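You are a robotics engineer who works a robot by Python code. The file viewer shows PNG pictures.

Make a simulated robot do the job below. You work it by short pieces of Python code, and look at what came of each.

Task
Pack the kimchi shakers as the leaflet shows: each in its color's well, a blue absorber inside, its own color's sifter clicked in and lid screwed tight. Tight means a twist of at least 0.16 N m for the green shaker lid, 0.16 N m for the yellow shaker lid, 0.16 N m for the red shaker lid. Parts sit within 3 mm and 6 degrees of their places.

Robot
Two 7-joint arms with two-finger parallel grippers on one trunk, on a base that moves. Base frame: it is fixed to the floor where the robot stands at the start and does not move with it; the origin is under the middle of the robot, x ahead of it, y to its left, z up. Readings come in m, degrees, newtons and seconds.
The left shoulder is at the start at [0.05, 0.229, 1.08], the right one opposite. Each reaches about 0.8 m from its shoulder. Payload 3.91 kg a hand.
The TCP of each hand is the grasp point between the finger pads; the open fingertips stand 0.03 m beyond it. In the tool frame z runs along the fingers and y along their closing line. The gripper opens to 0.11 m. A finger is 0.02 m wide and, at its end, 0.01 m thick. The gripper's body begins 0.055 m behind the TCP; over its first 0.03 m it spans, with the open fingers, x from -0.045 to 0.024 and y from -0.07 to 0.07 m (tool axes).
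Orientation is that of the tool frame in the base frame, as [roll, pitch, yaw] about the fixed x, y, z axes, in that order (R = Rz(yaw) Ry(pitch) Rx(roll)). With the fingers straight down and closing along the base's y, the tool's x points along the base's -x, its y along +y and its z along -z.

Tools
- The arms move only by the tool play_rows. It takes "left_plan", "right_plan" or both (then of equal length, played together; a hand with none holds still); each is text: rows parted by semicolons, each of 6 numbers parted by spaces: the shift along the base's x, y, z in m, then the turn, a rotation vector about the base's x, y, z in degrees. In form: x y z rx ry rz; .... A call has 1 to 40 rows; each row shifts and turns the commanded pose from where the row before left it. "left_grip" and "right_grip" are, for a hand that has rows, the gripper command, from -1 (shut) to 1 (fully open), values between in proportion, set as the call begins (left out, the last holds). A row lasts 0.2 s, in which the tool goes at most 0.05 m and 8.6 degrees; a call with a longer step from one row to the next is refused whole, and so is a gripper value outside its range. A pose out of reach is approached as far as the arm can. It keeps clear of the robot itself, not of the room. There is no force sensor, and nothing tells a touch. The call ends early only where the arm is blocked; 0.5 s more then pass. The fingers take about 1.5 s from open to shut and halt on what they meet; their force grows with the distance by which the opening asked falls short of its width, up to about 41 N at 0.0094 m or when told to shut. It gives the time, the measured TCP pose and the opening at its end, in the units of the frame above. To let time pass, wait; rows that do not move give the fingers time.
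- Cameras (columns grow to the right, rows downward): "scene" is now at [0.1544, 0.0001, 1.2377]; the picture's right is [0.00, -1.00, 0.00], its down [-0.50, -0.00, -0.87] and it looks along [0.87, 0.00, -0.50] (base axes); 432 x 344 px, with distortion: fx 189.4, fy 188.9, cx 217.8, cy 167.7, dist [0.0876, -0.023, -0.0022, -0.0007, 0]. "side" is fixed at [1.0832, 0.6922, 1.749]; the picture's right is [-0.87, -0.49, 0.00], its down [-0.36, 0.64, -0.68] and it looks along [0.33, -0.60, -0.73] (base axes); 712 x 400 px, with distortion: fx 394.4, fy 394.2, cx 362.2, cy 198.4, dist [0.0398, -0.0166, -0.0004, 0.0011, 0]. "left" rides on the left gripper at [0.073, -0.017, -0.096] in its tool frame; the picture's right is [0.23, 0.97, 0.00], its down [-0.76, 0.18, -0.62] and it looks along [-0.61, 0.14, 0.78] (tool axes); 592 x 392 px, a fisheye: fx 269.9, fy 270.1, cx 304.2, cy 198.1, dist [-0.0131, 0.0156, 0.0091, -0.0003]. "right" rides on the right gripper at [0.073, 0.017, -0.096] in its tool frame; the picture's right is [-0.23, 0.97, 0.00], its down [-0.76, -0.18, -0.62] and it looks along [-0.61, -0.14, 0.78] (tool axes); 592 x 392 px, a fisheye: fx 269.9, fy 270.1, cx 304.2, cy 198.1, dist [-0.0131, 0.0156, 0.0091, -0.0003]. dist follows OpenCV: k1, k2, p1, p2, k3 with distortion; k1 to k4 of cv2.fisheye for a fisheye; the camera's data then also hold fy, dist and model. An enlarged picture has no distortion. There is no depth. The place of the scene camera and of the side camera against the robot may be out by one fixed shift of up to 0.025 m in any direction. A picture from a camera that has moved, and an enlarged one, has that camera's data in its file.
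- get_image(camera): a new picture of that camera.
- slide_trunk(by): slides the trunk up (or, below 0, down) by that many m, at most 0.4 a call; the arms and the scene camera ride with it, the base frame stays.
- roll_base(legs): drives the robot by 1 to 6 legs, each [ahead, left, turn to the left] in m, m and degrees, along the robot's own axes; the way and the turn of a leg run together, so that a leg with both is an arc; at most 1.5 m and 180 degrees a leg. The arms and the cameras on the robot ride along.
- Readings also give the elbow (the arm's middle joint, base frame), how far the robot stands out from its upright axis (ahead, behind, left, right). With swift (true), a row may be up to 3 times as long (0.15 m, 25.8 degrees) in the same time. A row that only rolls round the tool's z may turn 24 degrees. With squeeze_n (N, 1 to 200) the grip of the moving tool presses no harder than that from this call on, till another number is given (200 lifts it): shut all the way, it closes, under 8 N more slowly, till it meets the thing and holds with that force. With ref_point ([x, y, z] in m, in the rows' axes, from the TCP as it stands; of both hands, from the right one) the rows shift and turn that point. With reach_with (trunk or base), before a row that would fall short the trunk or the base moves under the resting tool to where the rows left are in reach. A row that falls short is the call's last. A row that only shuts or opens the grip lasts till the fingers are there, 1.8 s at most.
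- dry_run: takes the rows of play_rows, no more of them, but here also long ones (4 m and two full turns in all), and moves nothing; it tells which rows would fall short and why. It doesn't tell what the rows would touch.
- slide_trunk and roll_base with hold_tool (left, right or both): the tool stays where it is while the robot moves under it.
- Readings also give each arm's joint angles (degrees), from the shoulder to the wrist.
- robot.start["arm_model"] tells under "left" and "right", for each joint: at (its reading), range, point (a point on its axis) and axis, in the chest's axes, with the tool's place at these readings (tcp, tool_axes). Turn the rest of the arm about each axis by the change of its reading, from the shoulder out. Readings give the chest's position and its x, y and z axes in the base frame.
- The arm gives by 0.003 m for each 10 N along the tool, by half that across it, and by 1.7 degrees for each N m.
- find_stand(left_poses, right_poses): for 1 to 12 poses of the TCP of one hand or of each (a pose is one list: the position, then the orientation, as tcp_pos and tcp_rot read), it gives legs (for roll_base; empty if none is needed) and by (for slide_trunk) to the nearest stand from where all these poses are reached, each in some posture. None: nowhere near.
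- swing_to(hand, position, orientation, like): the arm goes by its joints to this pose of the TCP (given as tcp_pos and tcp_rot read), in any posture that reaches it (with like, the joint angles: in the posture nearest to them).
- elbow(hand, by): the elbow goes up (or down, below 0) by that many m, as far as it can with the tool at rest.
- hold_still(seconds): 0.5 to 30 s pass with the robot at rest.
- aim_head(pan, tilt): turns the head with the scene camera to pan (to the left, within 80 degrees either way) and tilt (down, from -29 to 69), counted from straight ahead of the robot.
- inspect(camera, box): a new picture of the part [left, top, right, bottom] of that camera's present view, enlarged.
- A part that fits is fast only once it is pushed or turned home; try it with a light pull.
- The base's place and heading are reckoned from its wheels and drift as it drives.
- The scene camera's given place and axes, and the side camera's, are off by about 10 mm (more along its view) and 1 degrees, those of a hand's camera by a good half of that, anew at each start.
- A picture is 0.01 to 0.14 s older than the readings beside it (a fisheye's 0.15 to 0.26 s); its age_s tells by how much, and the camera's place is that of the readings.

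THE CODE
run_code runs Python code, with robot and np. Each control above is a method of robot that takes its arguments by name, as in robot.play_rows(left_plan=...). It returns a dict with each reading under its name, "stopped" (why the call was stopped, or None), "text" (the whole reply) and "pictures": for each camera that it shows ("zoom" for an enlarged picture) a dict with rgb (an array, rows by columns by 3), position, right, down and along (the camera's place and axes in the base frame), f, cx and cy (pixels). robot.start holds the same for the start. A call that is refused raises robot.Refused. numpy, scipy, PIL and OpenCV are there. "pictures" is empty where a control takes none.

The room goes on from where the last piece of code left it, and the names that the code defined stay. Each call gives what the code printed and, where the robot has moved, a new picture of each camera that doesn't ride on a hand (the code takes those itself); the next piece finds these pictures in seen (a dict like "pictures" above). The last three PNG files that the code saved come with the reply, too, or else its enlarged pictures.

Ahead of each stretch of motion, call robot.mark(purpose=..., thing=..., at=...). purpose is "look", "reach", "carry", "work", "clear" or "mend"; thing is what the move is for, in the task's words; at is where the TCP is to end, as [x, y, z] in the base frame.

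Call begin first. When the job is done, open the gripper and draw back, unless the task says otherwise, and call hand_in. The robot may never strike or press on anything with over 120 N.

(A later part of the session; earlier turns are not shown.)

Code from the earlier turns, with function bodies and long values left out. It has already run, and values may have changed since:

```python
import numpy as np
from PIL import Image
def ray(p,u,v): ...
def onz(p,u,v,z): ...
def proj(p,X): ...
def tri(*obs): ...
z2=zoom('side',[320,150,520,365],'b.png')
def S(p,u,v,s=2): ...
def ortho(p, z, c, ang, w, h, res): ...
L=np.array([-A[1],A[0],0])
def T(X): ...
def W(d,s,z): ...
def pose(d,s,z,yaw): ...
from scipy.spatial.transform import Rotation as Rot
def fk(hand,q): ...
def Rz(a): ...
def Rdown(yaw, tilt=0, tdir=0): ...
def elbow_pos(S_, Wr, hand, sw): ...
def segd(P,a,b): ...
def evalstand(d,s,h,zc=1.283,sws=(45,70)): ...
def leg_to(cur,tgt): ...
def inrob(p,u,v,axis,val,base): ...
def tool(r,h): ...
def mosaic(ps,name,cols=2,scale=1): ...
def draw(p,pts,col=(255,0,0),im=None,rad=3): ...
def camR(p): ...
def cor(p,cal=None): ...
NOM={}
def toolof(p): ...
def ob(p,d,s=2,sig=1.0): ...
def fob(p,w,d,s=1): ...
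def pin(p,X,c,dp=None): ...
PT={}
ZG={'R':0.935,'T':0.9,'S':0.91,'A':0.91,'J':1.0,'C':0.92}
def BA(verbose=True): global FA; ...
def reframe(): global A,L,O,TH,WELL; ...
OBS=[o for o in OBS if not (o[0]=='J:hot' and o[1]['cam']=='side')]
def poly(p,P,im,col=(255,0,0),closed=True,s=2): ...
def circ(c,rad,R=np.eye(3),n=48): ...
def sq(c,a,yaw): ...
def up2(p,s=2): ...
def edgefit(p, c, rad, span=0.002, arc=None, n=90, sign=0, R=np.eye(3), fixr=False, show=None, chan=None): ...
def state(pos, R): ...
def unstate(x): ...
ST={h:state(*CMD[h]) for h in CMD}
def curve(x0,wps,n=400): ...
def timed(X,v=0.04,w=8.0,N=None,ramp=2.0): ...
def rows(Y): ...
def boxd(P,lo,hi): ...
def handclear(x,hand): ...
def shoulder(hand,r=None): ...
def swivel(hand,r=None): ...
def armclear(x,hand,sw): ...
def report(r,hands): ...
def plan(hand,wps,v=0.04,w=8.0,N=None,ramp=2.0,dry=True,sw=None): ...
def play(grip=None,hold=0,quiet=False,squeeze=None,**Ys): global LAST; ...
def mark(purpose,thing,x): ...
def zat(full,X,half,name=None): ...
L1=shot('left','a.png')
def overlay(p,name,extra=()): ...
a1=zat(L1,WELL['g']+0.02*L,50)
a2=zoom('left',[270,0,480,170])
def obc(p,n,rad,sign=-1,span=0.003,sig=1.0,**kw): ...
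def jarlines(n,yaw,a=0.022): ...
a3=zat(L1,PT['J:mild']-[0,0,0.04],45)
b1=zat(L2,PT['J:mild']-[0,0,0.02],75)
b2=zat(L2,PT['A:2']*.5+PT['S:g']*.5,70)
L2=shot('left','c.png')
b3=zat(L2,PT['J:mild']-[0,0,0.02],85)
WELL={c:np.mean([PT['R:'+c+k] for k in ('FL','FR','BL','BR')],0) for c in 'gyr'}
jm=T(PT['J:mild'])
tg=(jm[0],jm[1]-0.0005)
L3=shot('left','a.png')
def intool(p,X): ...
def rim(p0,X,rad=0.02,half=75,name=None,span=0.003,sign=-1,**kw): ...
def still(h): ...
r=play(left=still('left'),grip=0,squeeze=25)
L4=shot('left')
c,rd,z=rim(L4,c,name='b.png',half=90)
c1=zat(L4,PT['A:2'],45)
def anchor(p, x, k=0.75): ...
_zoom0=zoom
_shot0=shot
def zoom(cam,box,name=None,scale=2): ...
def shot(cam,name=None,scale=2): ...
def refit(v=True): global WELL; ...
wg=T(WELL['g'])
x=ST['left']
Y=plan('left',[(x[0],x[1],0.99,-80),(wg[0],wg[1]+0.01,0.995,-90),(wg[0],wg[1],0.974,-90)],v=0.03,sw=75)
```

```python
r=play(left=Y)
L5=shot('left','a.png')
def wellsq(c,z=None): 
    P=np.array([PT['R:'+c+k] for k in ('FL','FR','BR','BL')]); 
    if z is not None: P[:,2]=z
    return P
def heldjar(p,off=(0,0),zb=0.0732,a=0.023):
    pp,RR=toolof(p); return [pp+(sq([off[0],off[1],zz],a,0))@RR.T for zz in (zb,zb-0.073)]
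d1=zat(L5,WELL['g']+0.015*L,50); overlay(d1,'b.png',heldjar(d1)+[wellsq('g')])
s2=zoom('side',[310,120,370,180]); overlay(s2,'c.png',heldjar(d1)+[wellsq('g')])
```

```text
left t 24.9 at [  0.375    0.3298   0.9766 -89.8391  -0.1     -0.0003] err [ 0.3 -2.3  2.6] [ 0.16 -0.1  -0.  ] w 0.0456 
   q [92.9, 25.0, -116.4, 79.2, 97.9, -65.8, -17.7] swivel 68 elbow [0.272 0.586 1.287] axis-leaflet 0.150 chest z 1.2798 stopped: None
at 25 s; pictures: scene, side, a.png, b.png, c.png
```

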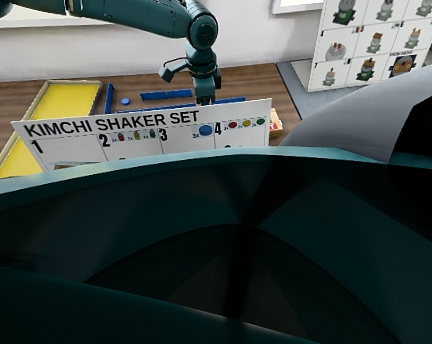

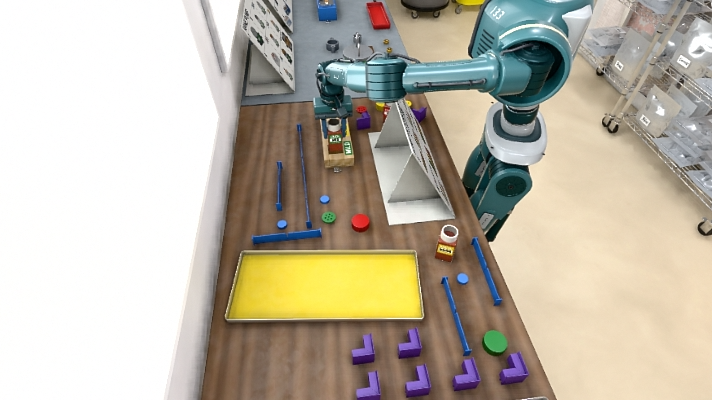

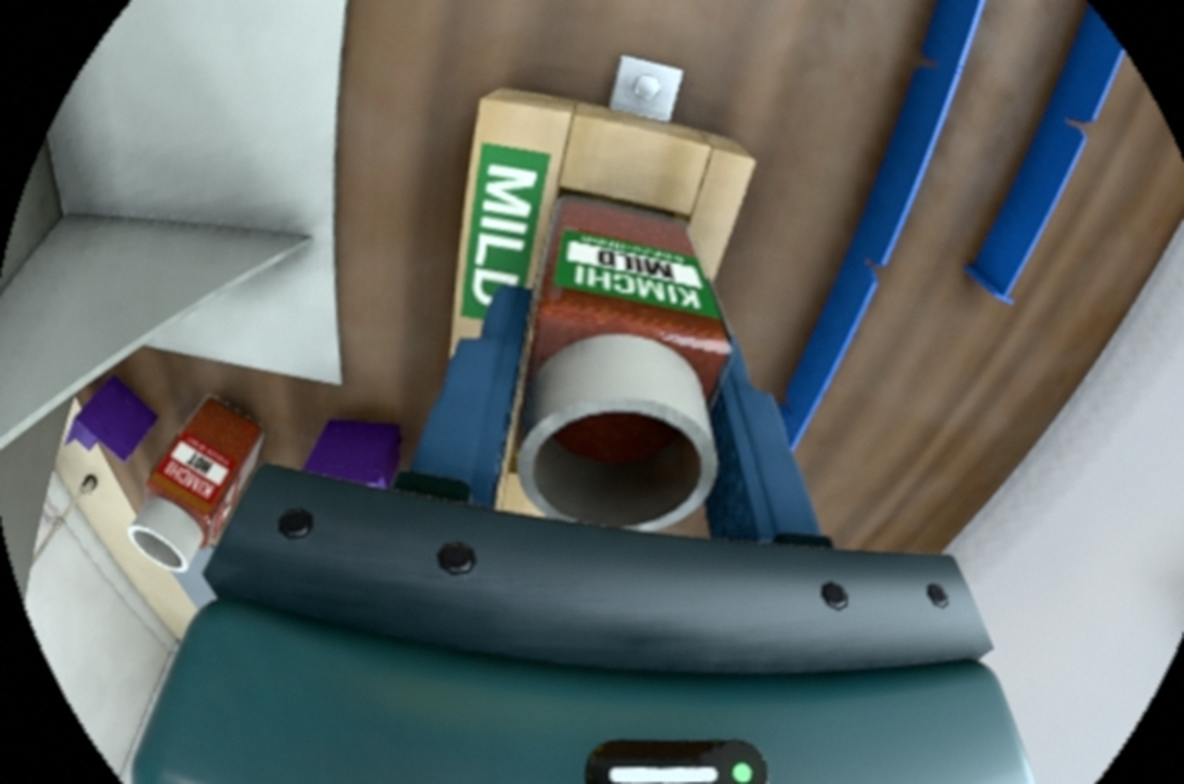

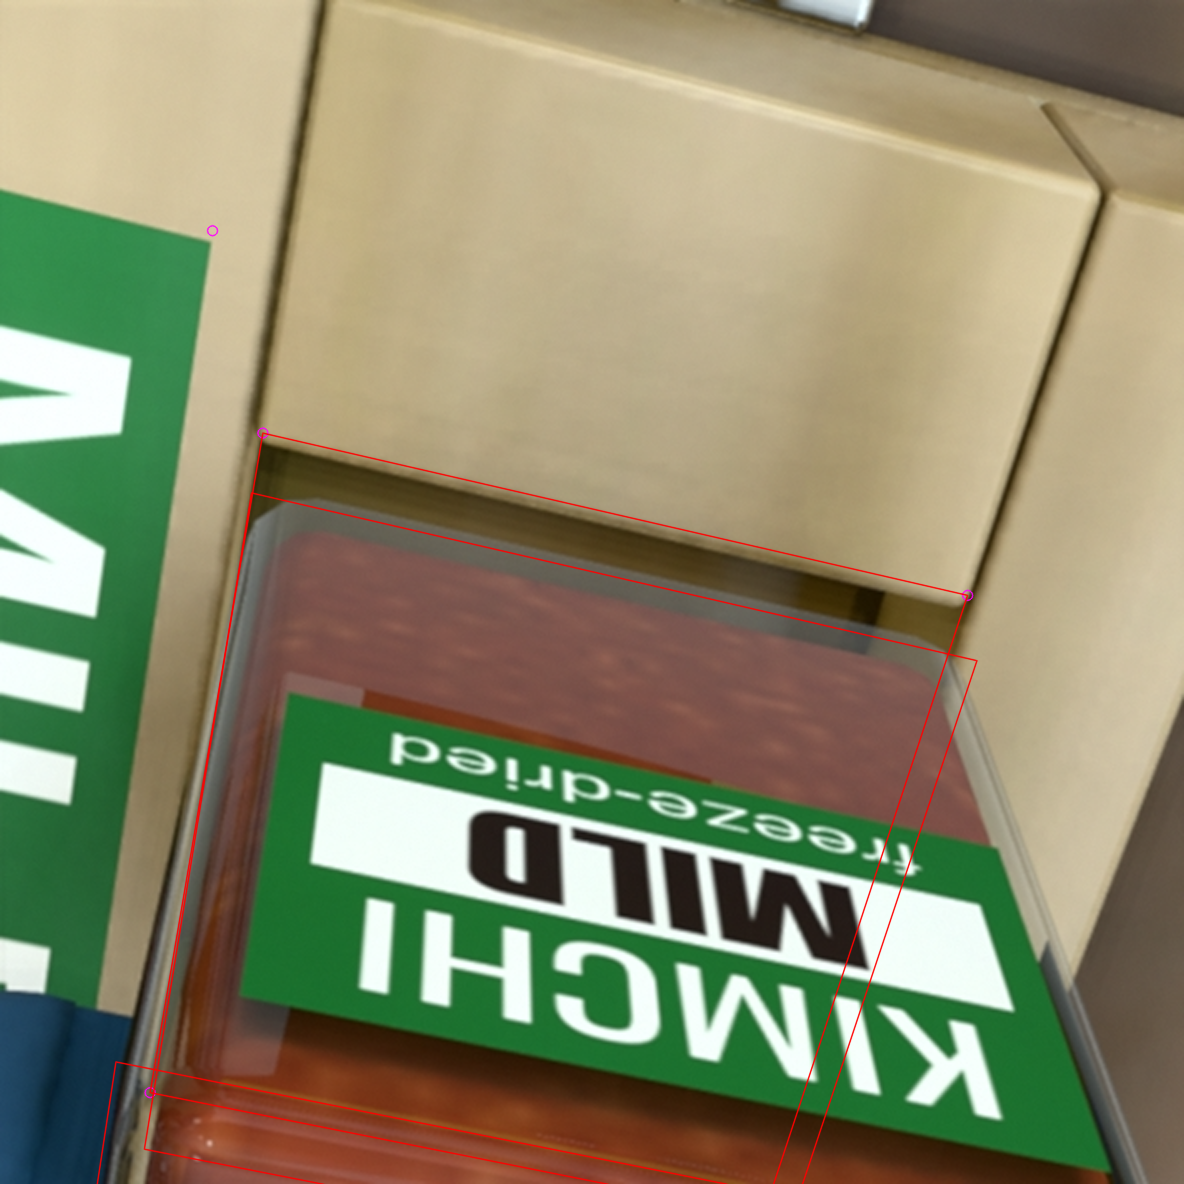

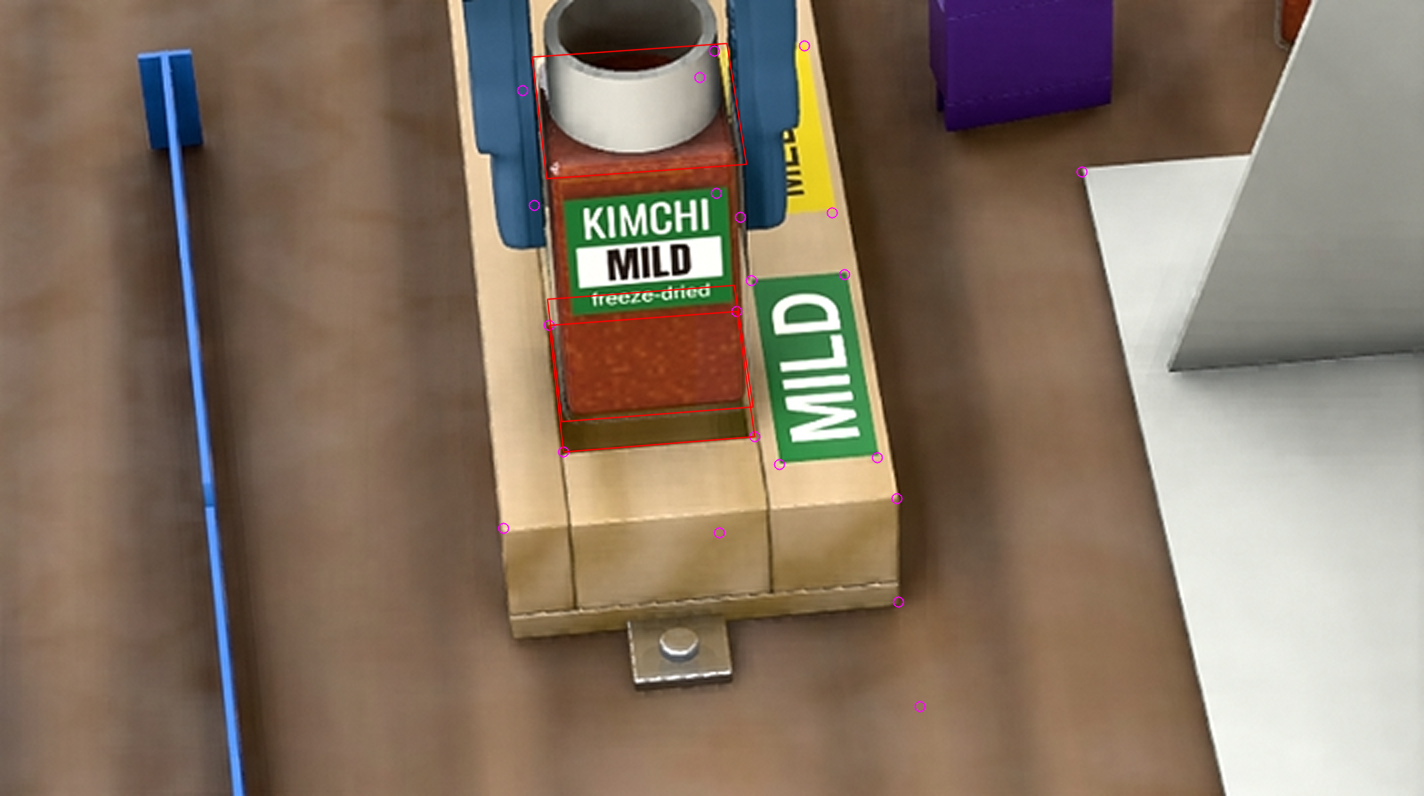

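```python
def onplane_tool(p,u,v,axis,val):
    pp,RR=toolof(p); o,d=ray(cor(p),u,v); o=RR.T@(o-pp); d=RR.T@d; return o+d*(val-o[axis])/d[axis]
def P2(u,v): return ((u+.5)/2-.5,(v+.5)/2-.5)
for uv in ((288,692),(998,849),(241,997),(1110,1172)): print('label',onplane_tool(d1,*P2(*uv),0,0.023)*1000)
for uv in ((320,500),(905,633)): print('foot',onplane_tool(d1,*P2(*uv),2,0.0732)*1000)
for uv in ((263,443),(962,606)): print('well',intool(d1,onz(cor(d1),*P2(*uv),ZG['R']))*1000)
d2=zoom('left',[215,35,395,215]); overlay(d2,'a.png')
```

```text
label [ 23.     -18.8005  42.6907]
label [23.     19.9173 42.7108]
label [ 23.     -18.5791   7.8103]
label [23.     19.9793  8.0981]
foot [ 23.4862 -18.8628  73.2   ]
foot [23.6392 18.1051 73.2   ]
well [ 23.5061 -22.9493  81.6521]
well [23.5375 23.0261 81.6667]
at 25 s; pictures: a.png
```

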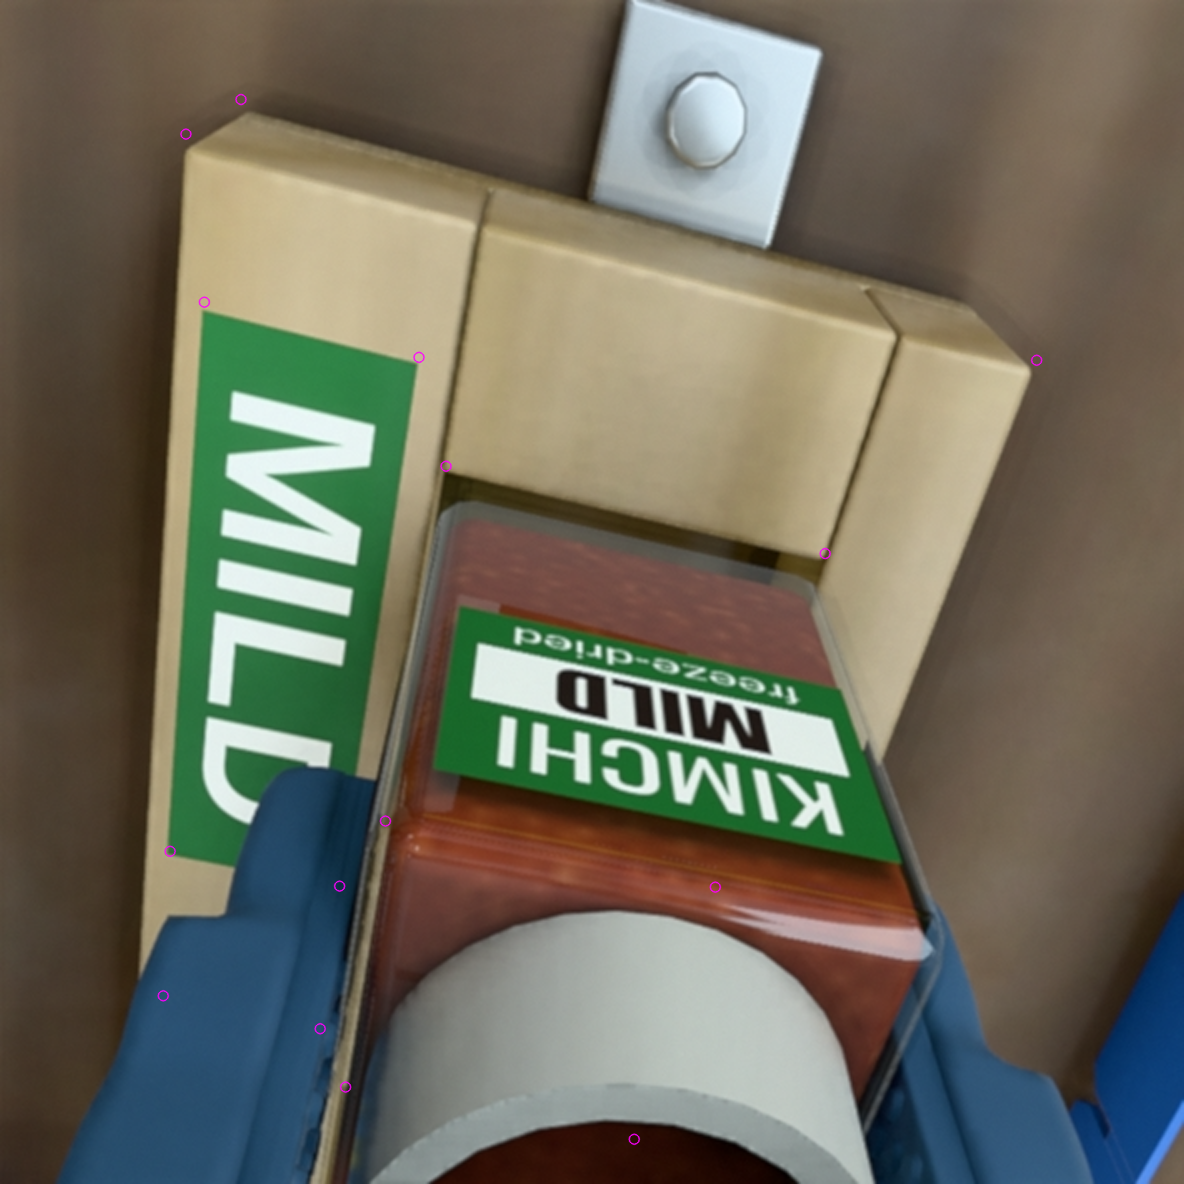

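```python
x=ST['left']; tg=(x[0]-0.0005,x[1]-0.0007)
Y=plan('left',[(*tg,0.971,-90),(*tg,0.966,-90),(*tg,0.958,-90)],v=0.006,dry=False)
r=play(left=Y)
d3=zoom('left',[215,35,395,215]); overlay(d3,'a.png',heldjar(d3))
s2=zoom('side',[310,120,370,180]); overlay(s2,'c.png',heldjar(d3)+[wellsq('g')])
```

```text
left t 26.4 at [  0.374    0.3305   0.9604 -89.839   -0.0997  -0.1003] err [-0.3 -0.9  2.4] [ 0.16 -0.1  -0.1 ] w 0.0456 
   q [92.0, 24.1, -118.1, 78.3, 98.0, -63.6, -17.8] swivel 68 elbow [0.275 0.583 1.28 ] axis-leaflet 0.142 chest z 1.2798 stopped: None
at 26 s; pictures: scene, side, a.png, c.png
```

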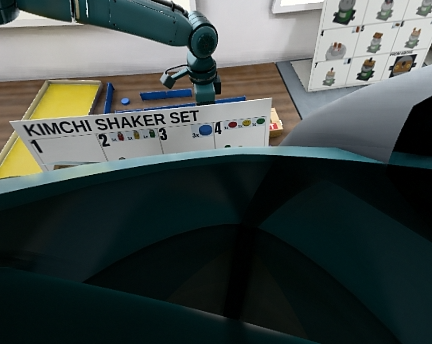

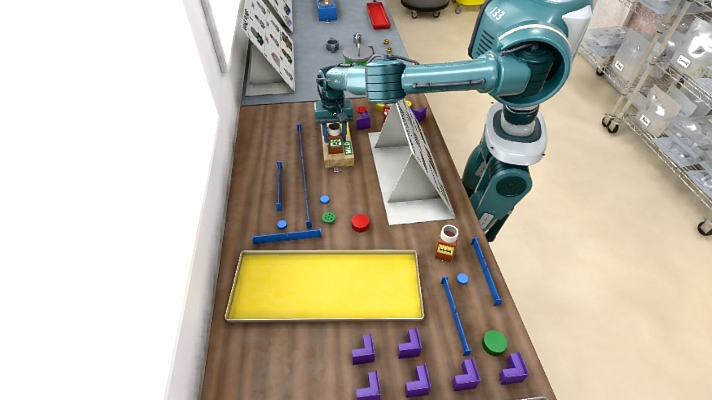

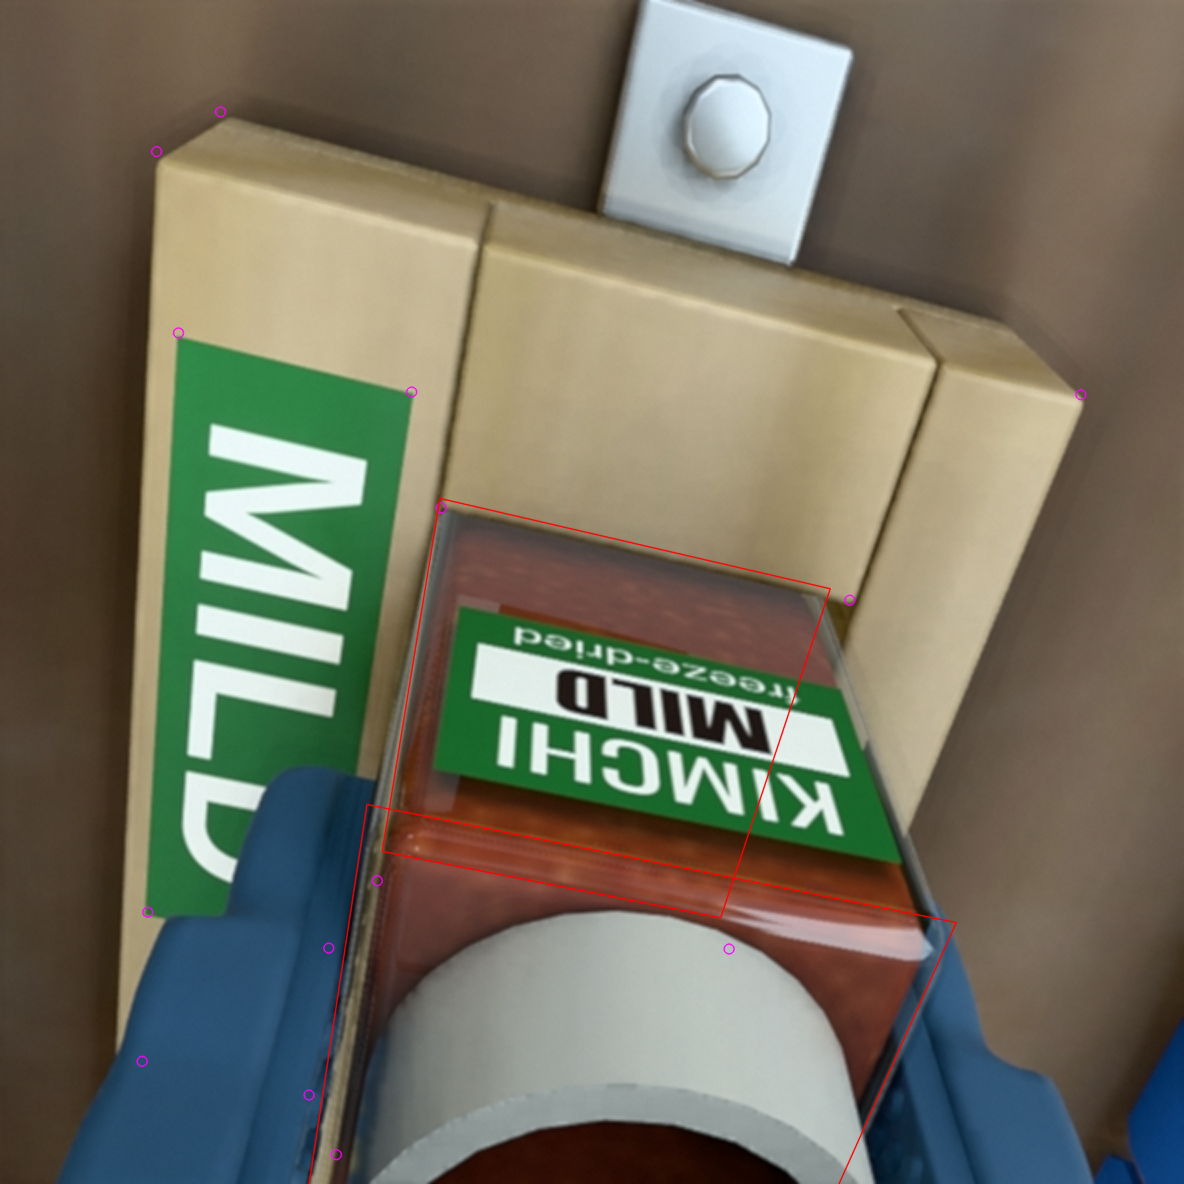

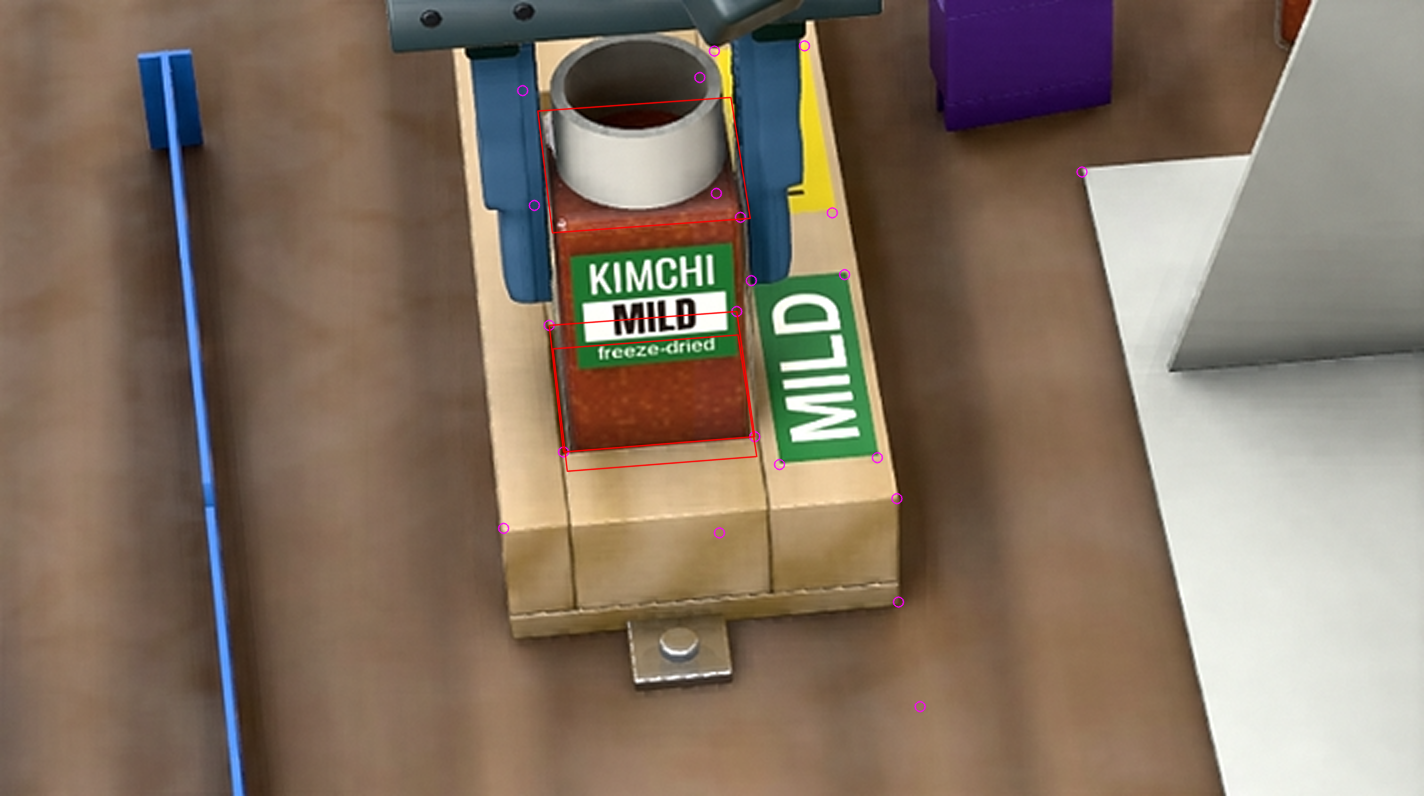

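```python
ob(d2,{'R:lgFL':(203,311),'R:lgBL':(417,364),'R:lgFR':(169,854),'R:gFL':(445,471),'R:gBL':(824,558)},sig=2)
ob(d3,{'R:lgFL':(178,337),'R:lgBL':(413,396),'R:lgFR':(148,915),'R:gBL':(852,602)},sig=2)
Y=plan('left',[(*tg,0.9385,-90)],v=0.008,dry=False)
r=play(left=Y)
d4=zoom('left',[215,35,395,215]); overlay(d4,'a.png',heldjar(d4))
r=play(left=still('left'),grip=0.072)
L6=shot('left')
PT['K:g']=W(tg[0],tg[1],0.964); ZG['K']=0.964
c,rd,z=rim(L6,PT['K:g'],name='b.png',half=90)
q=cor(z2); c=[T(onz(*S(q,u,v),ZG['J']-0.045)) for u,v in ((781,347),(840,362))]; ymed=np.degrees(np.arctan2(c[0][1]-c[1][1],c[0][0]-c[1][0])); print(c,ymed,T(PT['J:med']))
s3=zoom('side',[425,215,475,270]); overlay(s3,'c.png',jarlines('J:med',ymed,0.023))
```

```text
left t 27.6 at [  0.3742   0.3309   0.9426 -89.9391  -0.1     -0.0001] err [-0.1 -0.4  4.1] [ 0.06 -0.1  -0.  ] w 0.0456 
   q [89.7, 23.4, -118.2, 76.3, 97.1, -62.3, -18.4] swivel 68 elbow [0.272 0.58  1.268] axis-leaflet 0.133 chest z 1.2791 stopped: None
left t 28.4 at [  0.3743   0.3302   0.9401 -89.8393  -0.2003   0.0994] err [ 0.1 -1.2  1.6] [ 0.16 -0.2   0.1 ] w 0.0724 
   q [89.5, 23.3, -118.3, 76.3, 96.8, -62.1, -18.3] swivel 68 elbow [0.274 0.579 1.266] axis-leaflet 0.133 chest z 1.28 stopped: None
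circle at [0.3745 0.3299 0.964 ] r 0.0202 e 0.00004 n 48 in tool [ -1.    0.4 -25.5]
[array([0.1493, 0.7543, 0.9121]), array([0.1126, 0.7715, 0.9121])] -25.05360726950103 [0.1256 0.7515 0.9571]
at 28 s; pictures: scene, side, a.png, b.png, c.png
```

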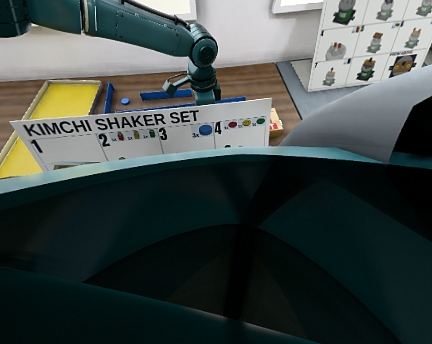

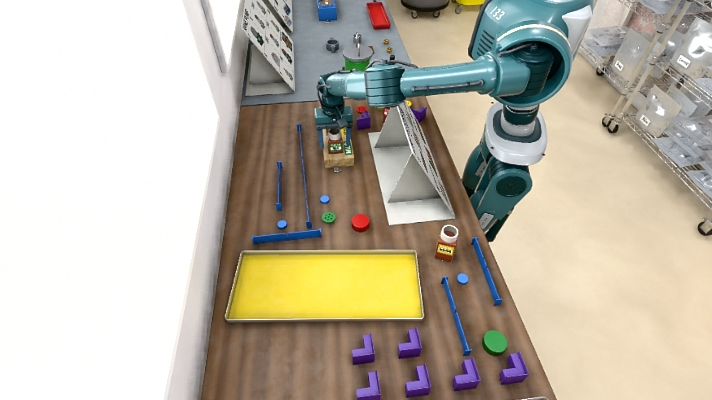

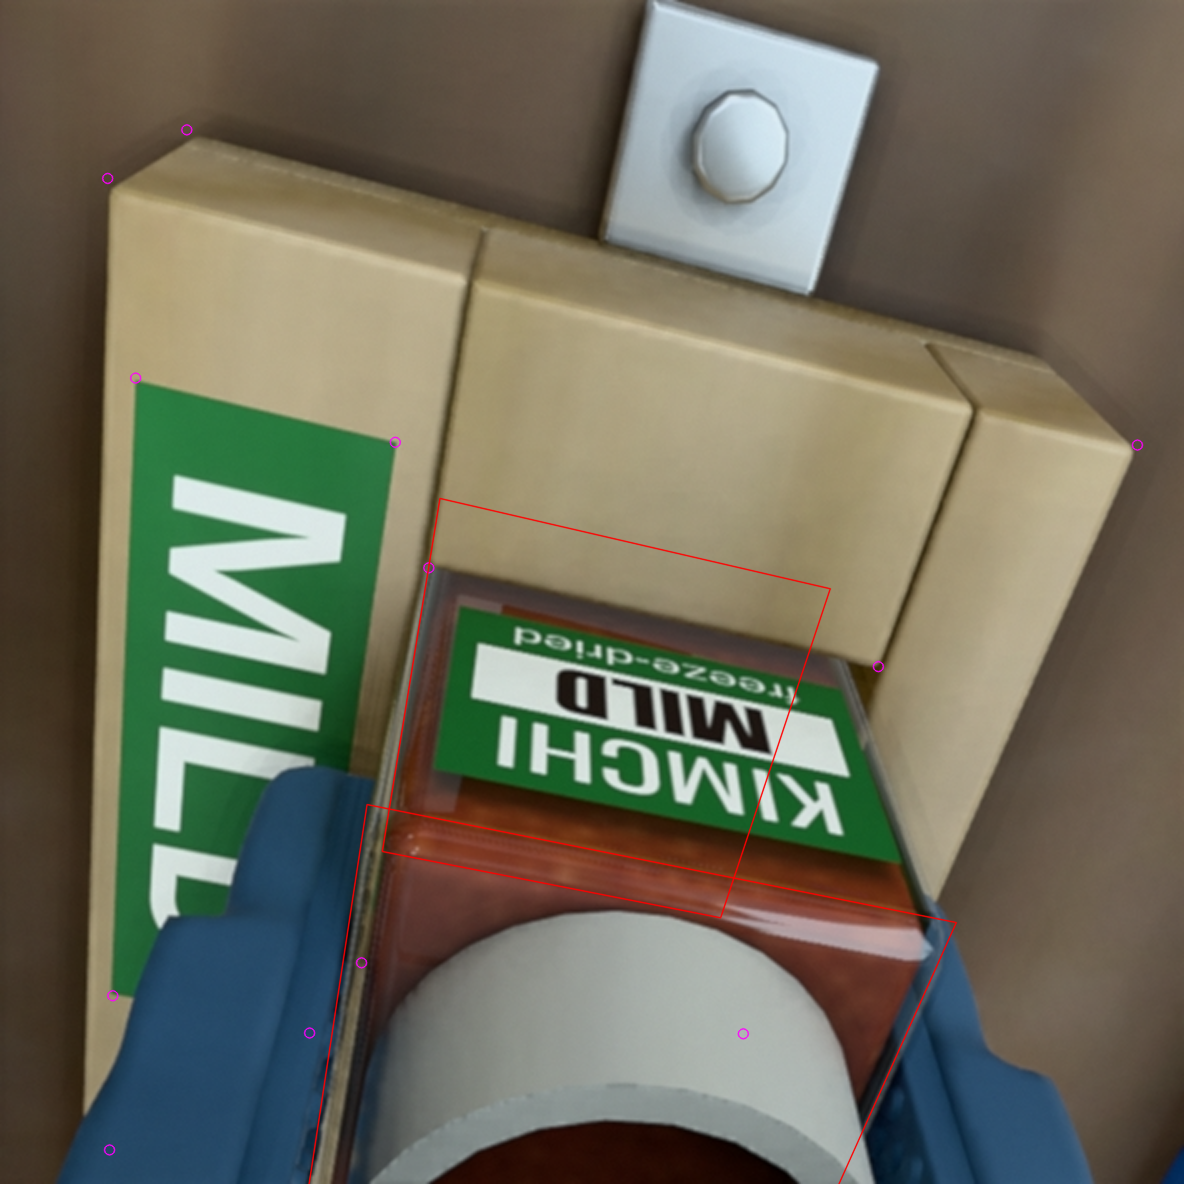

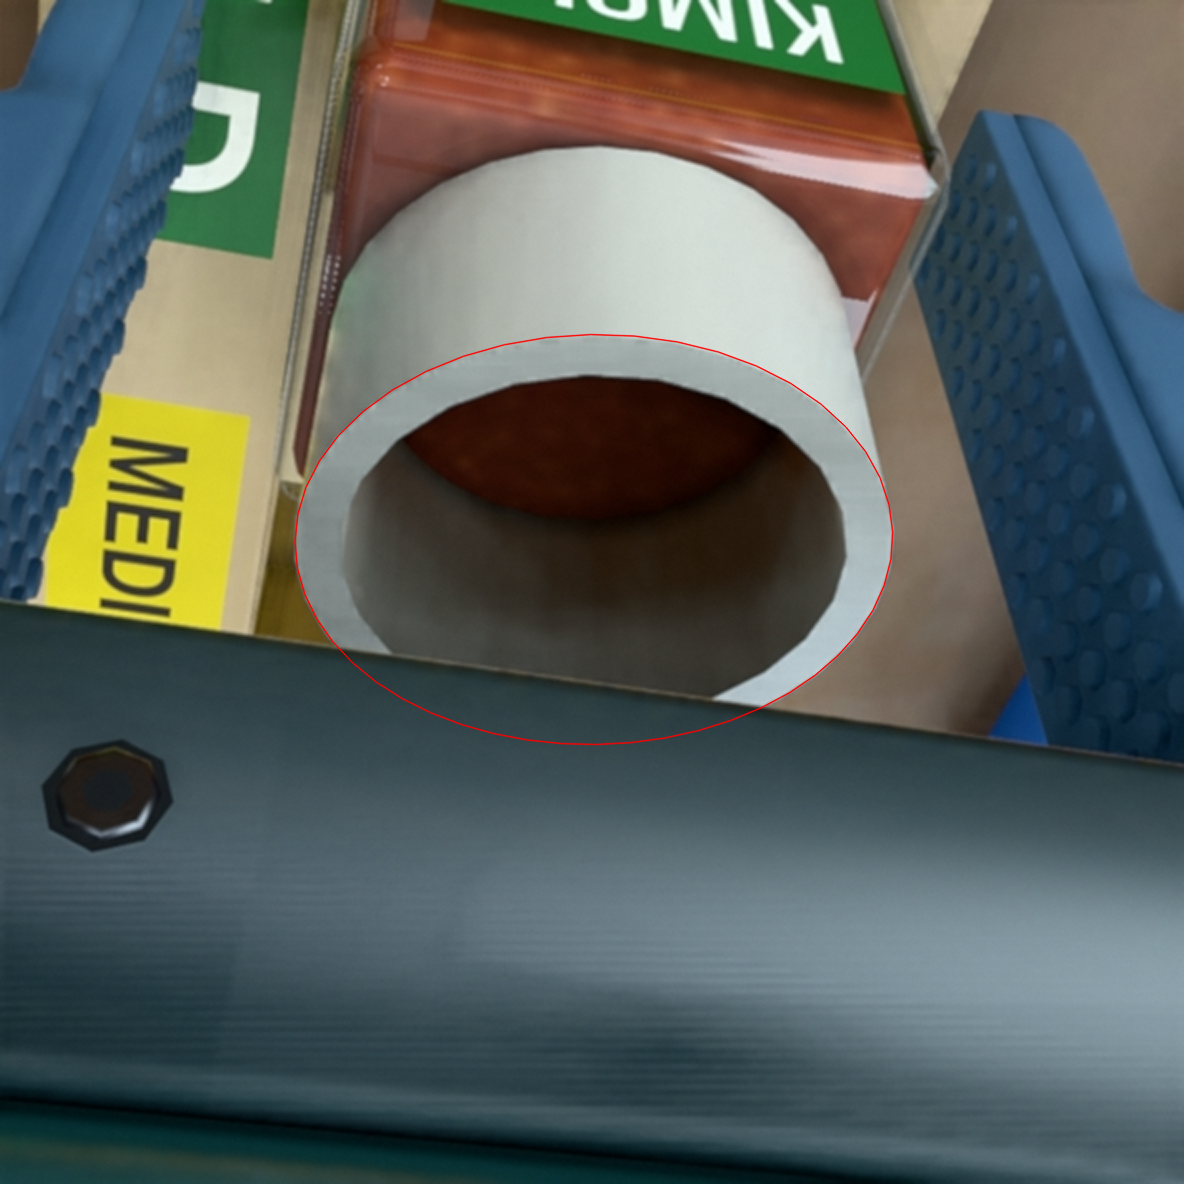

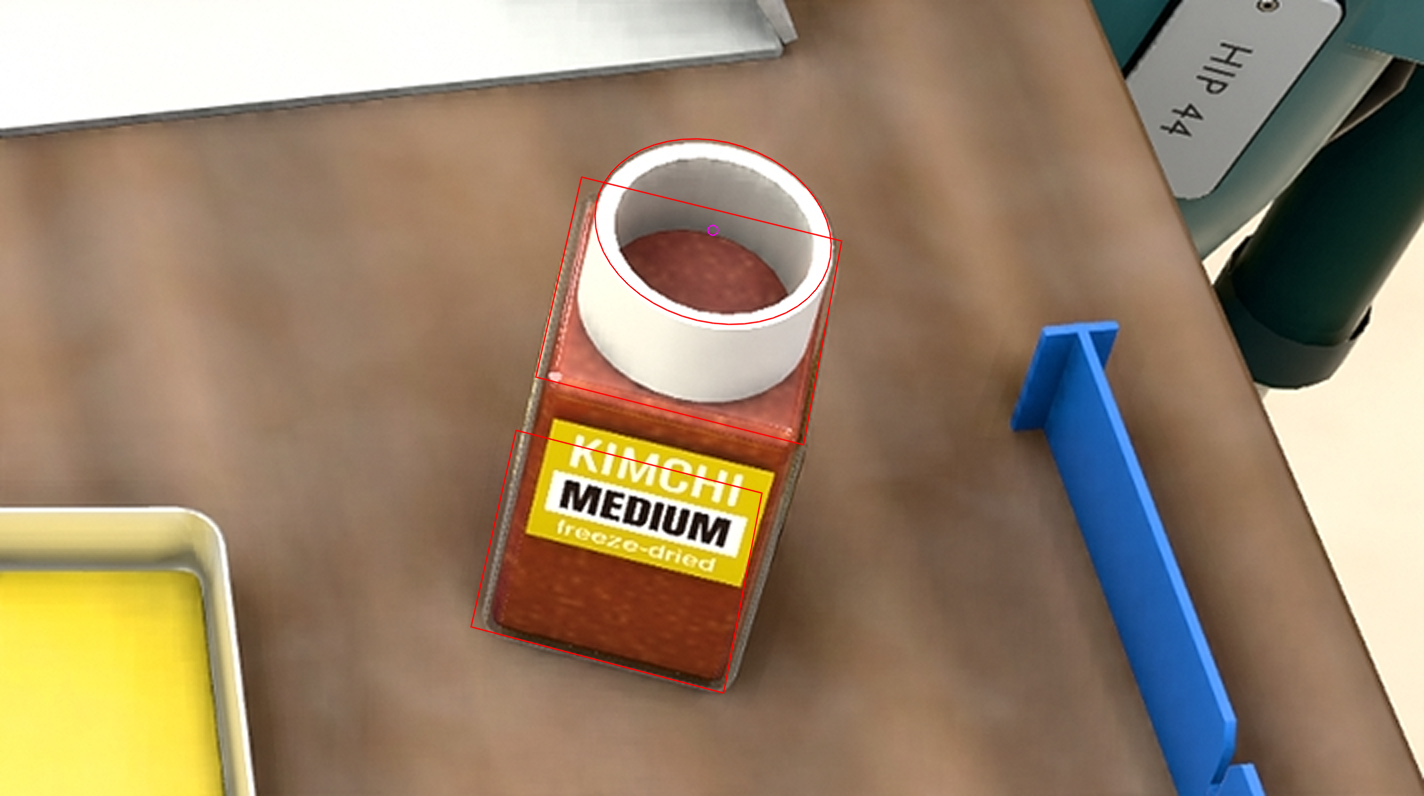

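```python
ob(d4,{'R:lgFL':(136,380),'R:lgBL':(396,445),'R:lgFR':(112,993),'R:gBL':(878,668)},sig=2.5)
x=ST['left']; jy=T(PT['J:med'])
Y=plan('left',[(x[0],x[1],1.03,-90),(x[0]+0.01,x[1]+0.03,1.05,-90),(0.37,0.78,1.06,-105),(jy[0],jy[1]+0.01,1.055,-115),(jy[0],jy[1],1.02,-115)],v=0.045,sw=75)
print(np.round(Y[:5,:3],3))
```

```text
plan left 19 rows; hand-leaflet 0.036 arm axis-leaflet 0.122 every row is in reach
[[0.374 0.331 0.938]
 [0.374 0.331 0.95 ]
 [0.375 0.332 0.983]
 [0.377 0.339 1.026]
 [0.381 0.373 1.046]]
at 28 s; pictures: scene, side
```

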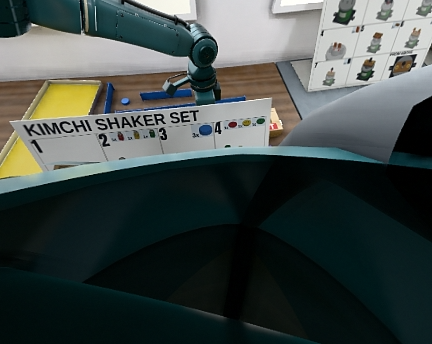

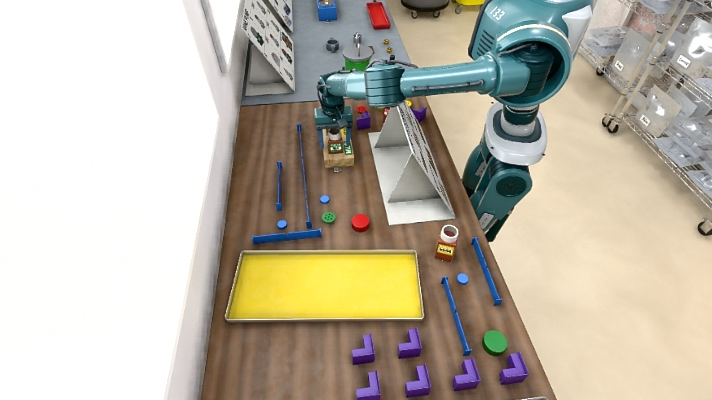

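```python
Y=plan('left',[(x[0],x[1],1.03,-90),(x[0]+0.01,x[1]+0.03,1.05,-90),(0.375,0.80,1.06,-105),(jy[0]+0.01,jy[1]+0.025,1.055,-115),(jy[0],jy[1],1.02,-115)],v=0.045,sw=75)
print([round(handclear(y,'left'),3) for y in Y])
mark('reach','yellow shaker',(jy[0],jy[1],0.9325))
r=play(left=Y,grip=0.075)
L7=shot('left','a.png')
c,rd,e1_=rim(L7,PT['J:med'],half=70,span=0.005); overlay(e1_,'b.png',jarlines('J:med',ymed,0.023))
s3=zoom('side',[425,215,475,270]); overlay(s3,'c.png',jarlines('J:med',ymed,0.023))
```

```text
plan left 20 rows; hand-leaflet 0.036 arm axis-leaflet 0.122 every row is in reach
[np.float64(0.105), np.float64(0.1), np.float64(0.091), np.float64(0.092), np.float64(0.096), np.float64(0.096), np.float64(0.094), np.float64(0.092), np.float64(0.09), np.float64(0.088), np.float64(0.085), np.float64(0.078), np.float64(0.073), np.float64(0.086), np.float64(0.104), np.float64(0.101), np.float64(0.082), np.float64(0.059), np.float64(0.047), np.float64(0.04), np.float64(0.036)]
left t 32.9 at [   0.1263    0.7486    1.0224 -114.9391    0.1814   -0.0843] err [ 0.7 -2.9  2.4] [ 0.06  0.18 -0.08] w 0.0747 
   q [101.7, 136.0, -111.8, 140.2, 73.9, -87.9, -88.5] swivel 92 elbow [-0.152  0.865  1.23 ] axis-leaflet 0.164 chest z 1.2788 stopped: None
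circle at [0.1251 0.7569 0.9571] r 0.0199 e 0.00001 n 81 in tool [ 5.3 -3.2 63.3]
at 33 s; pictures: scene, side, a.png, b.png, c.png
```

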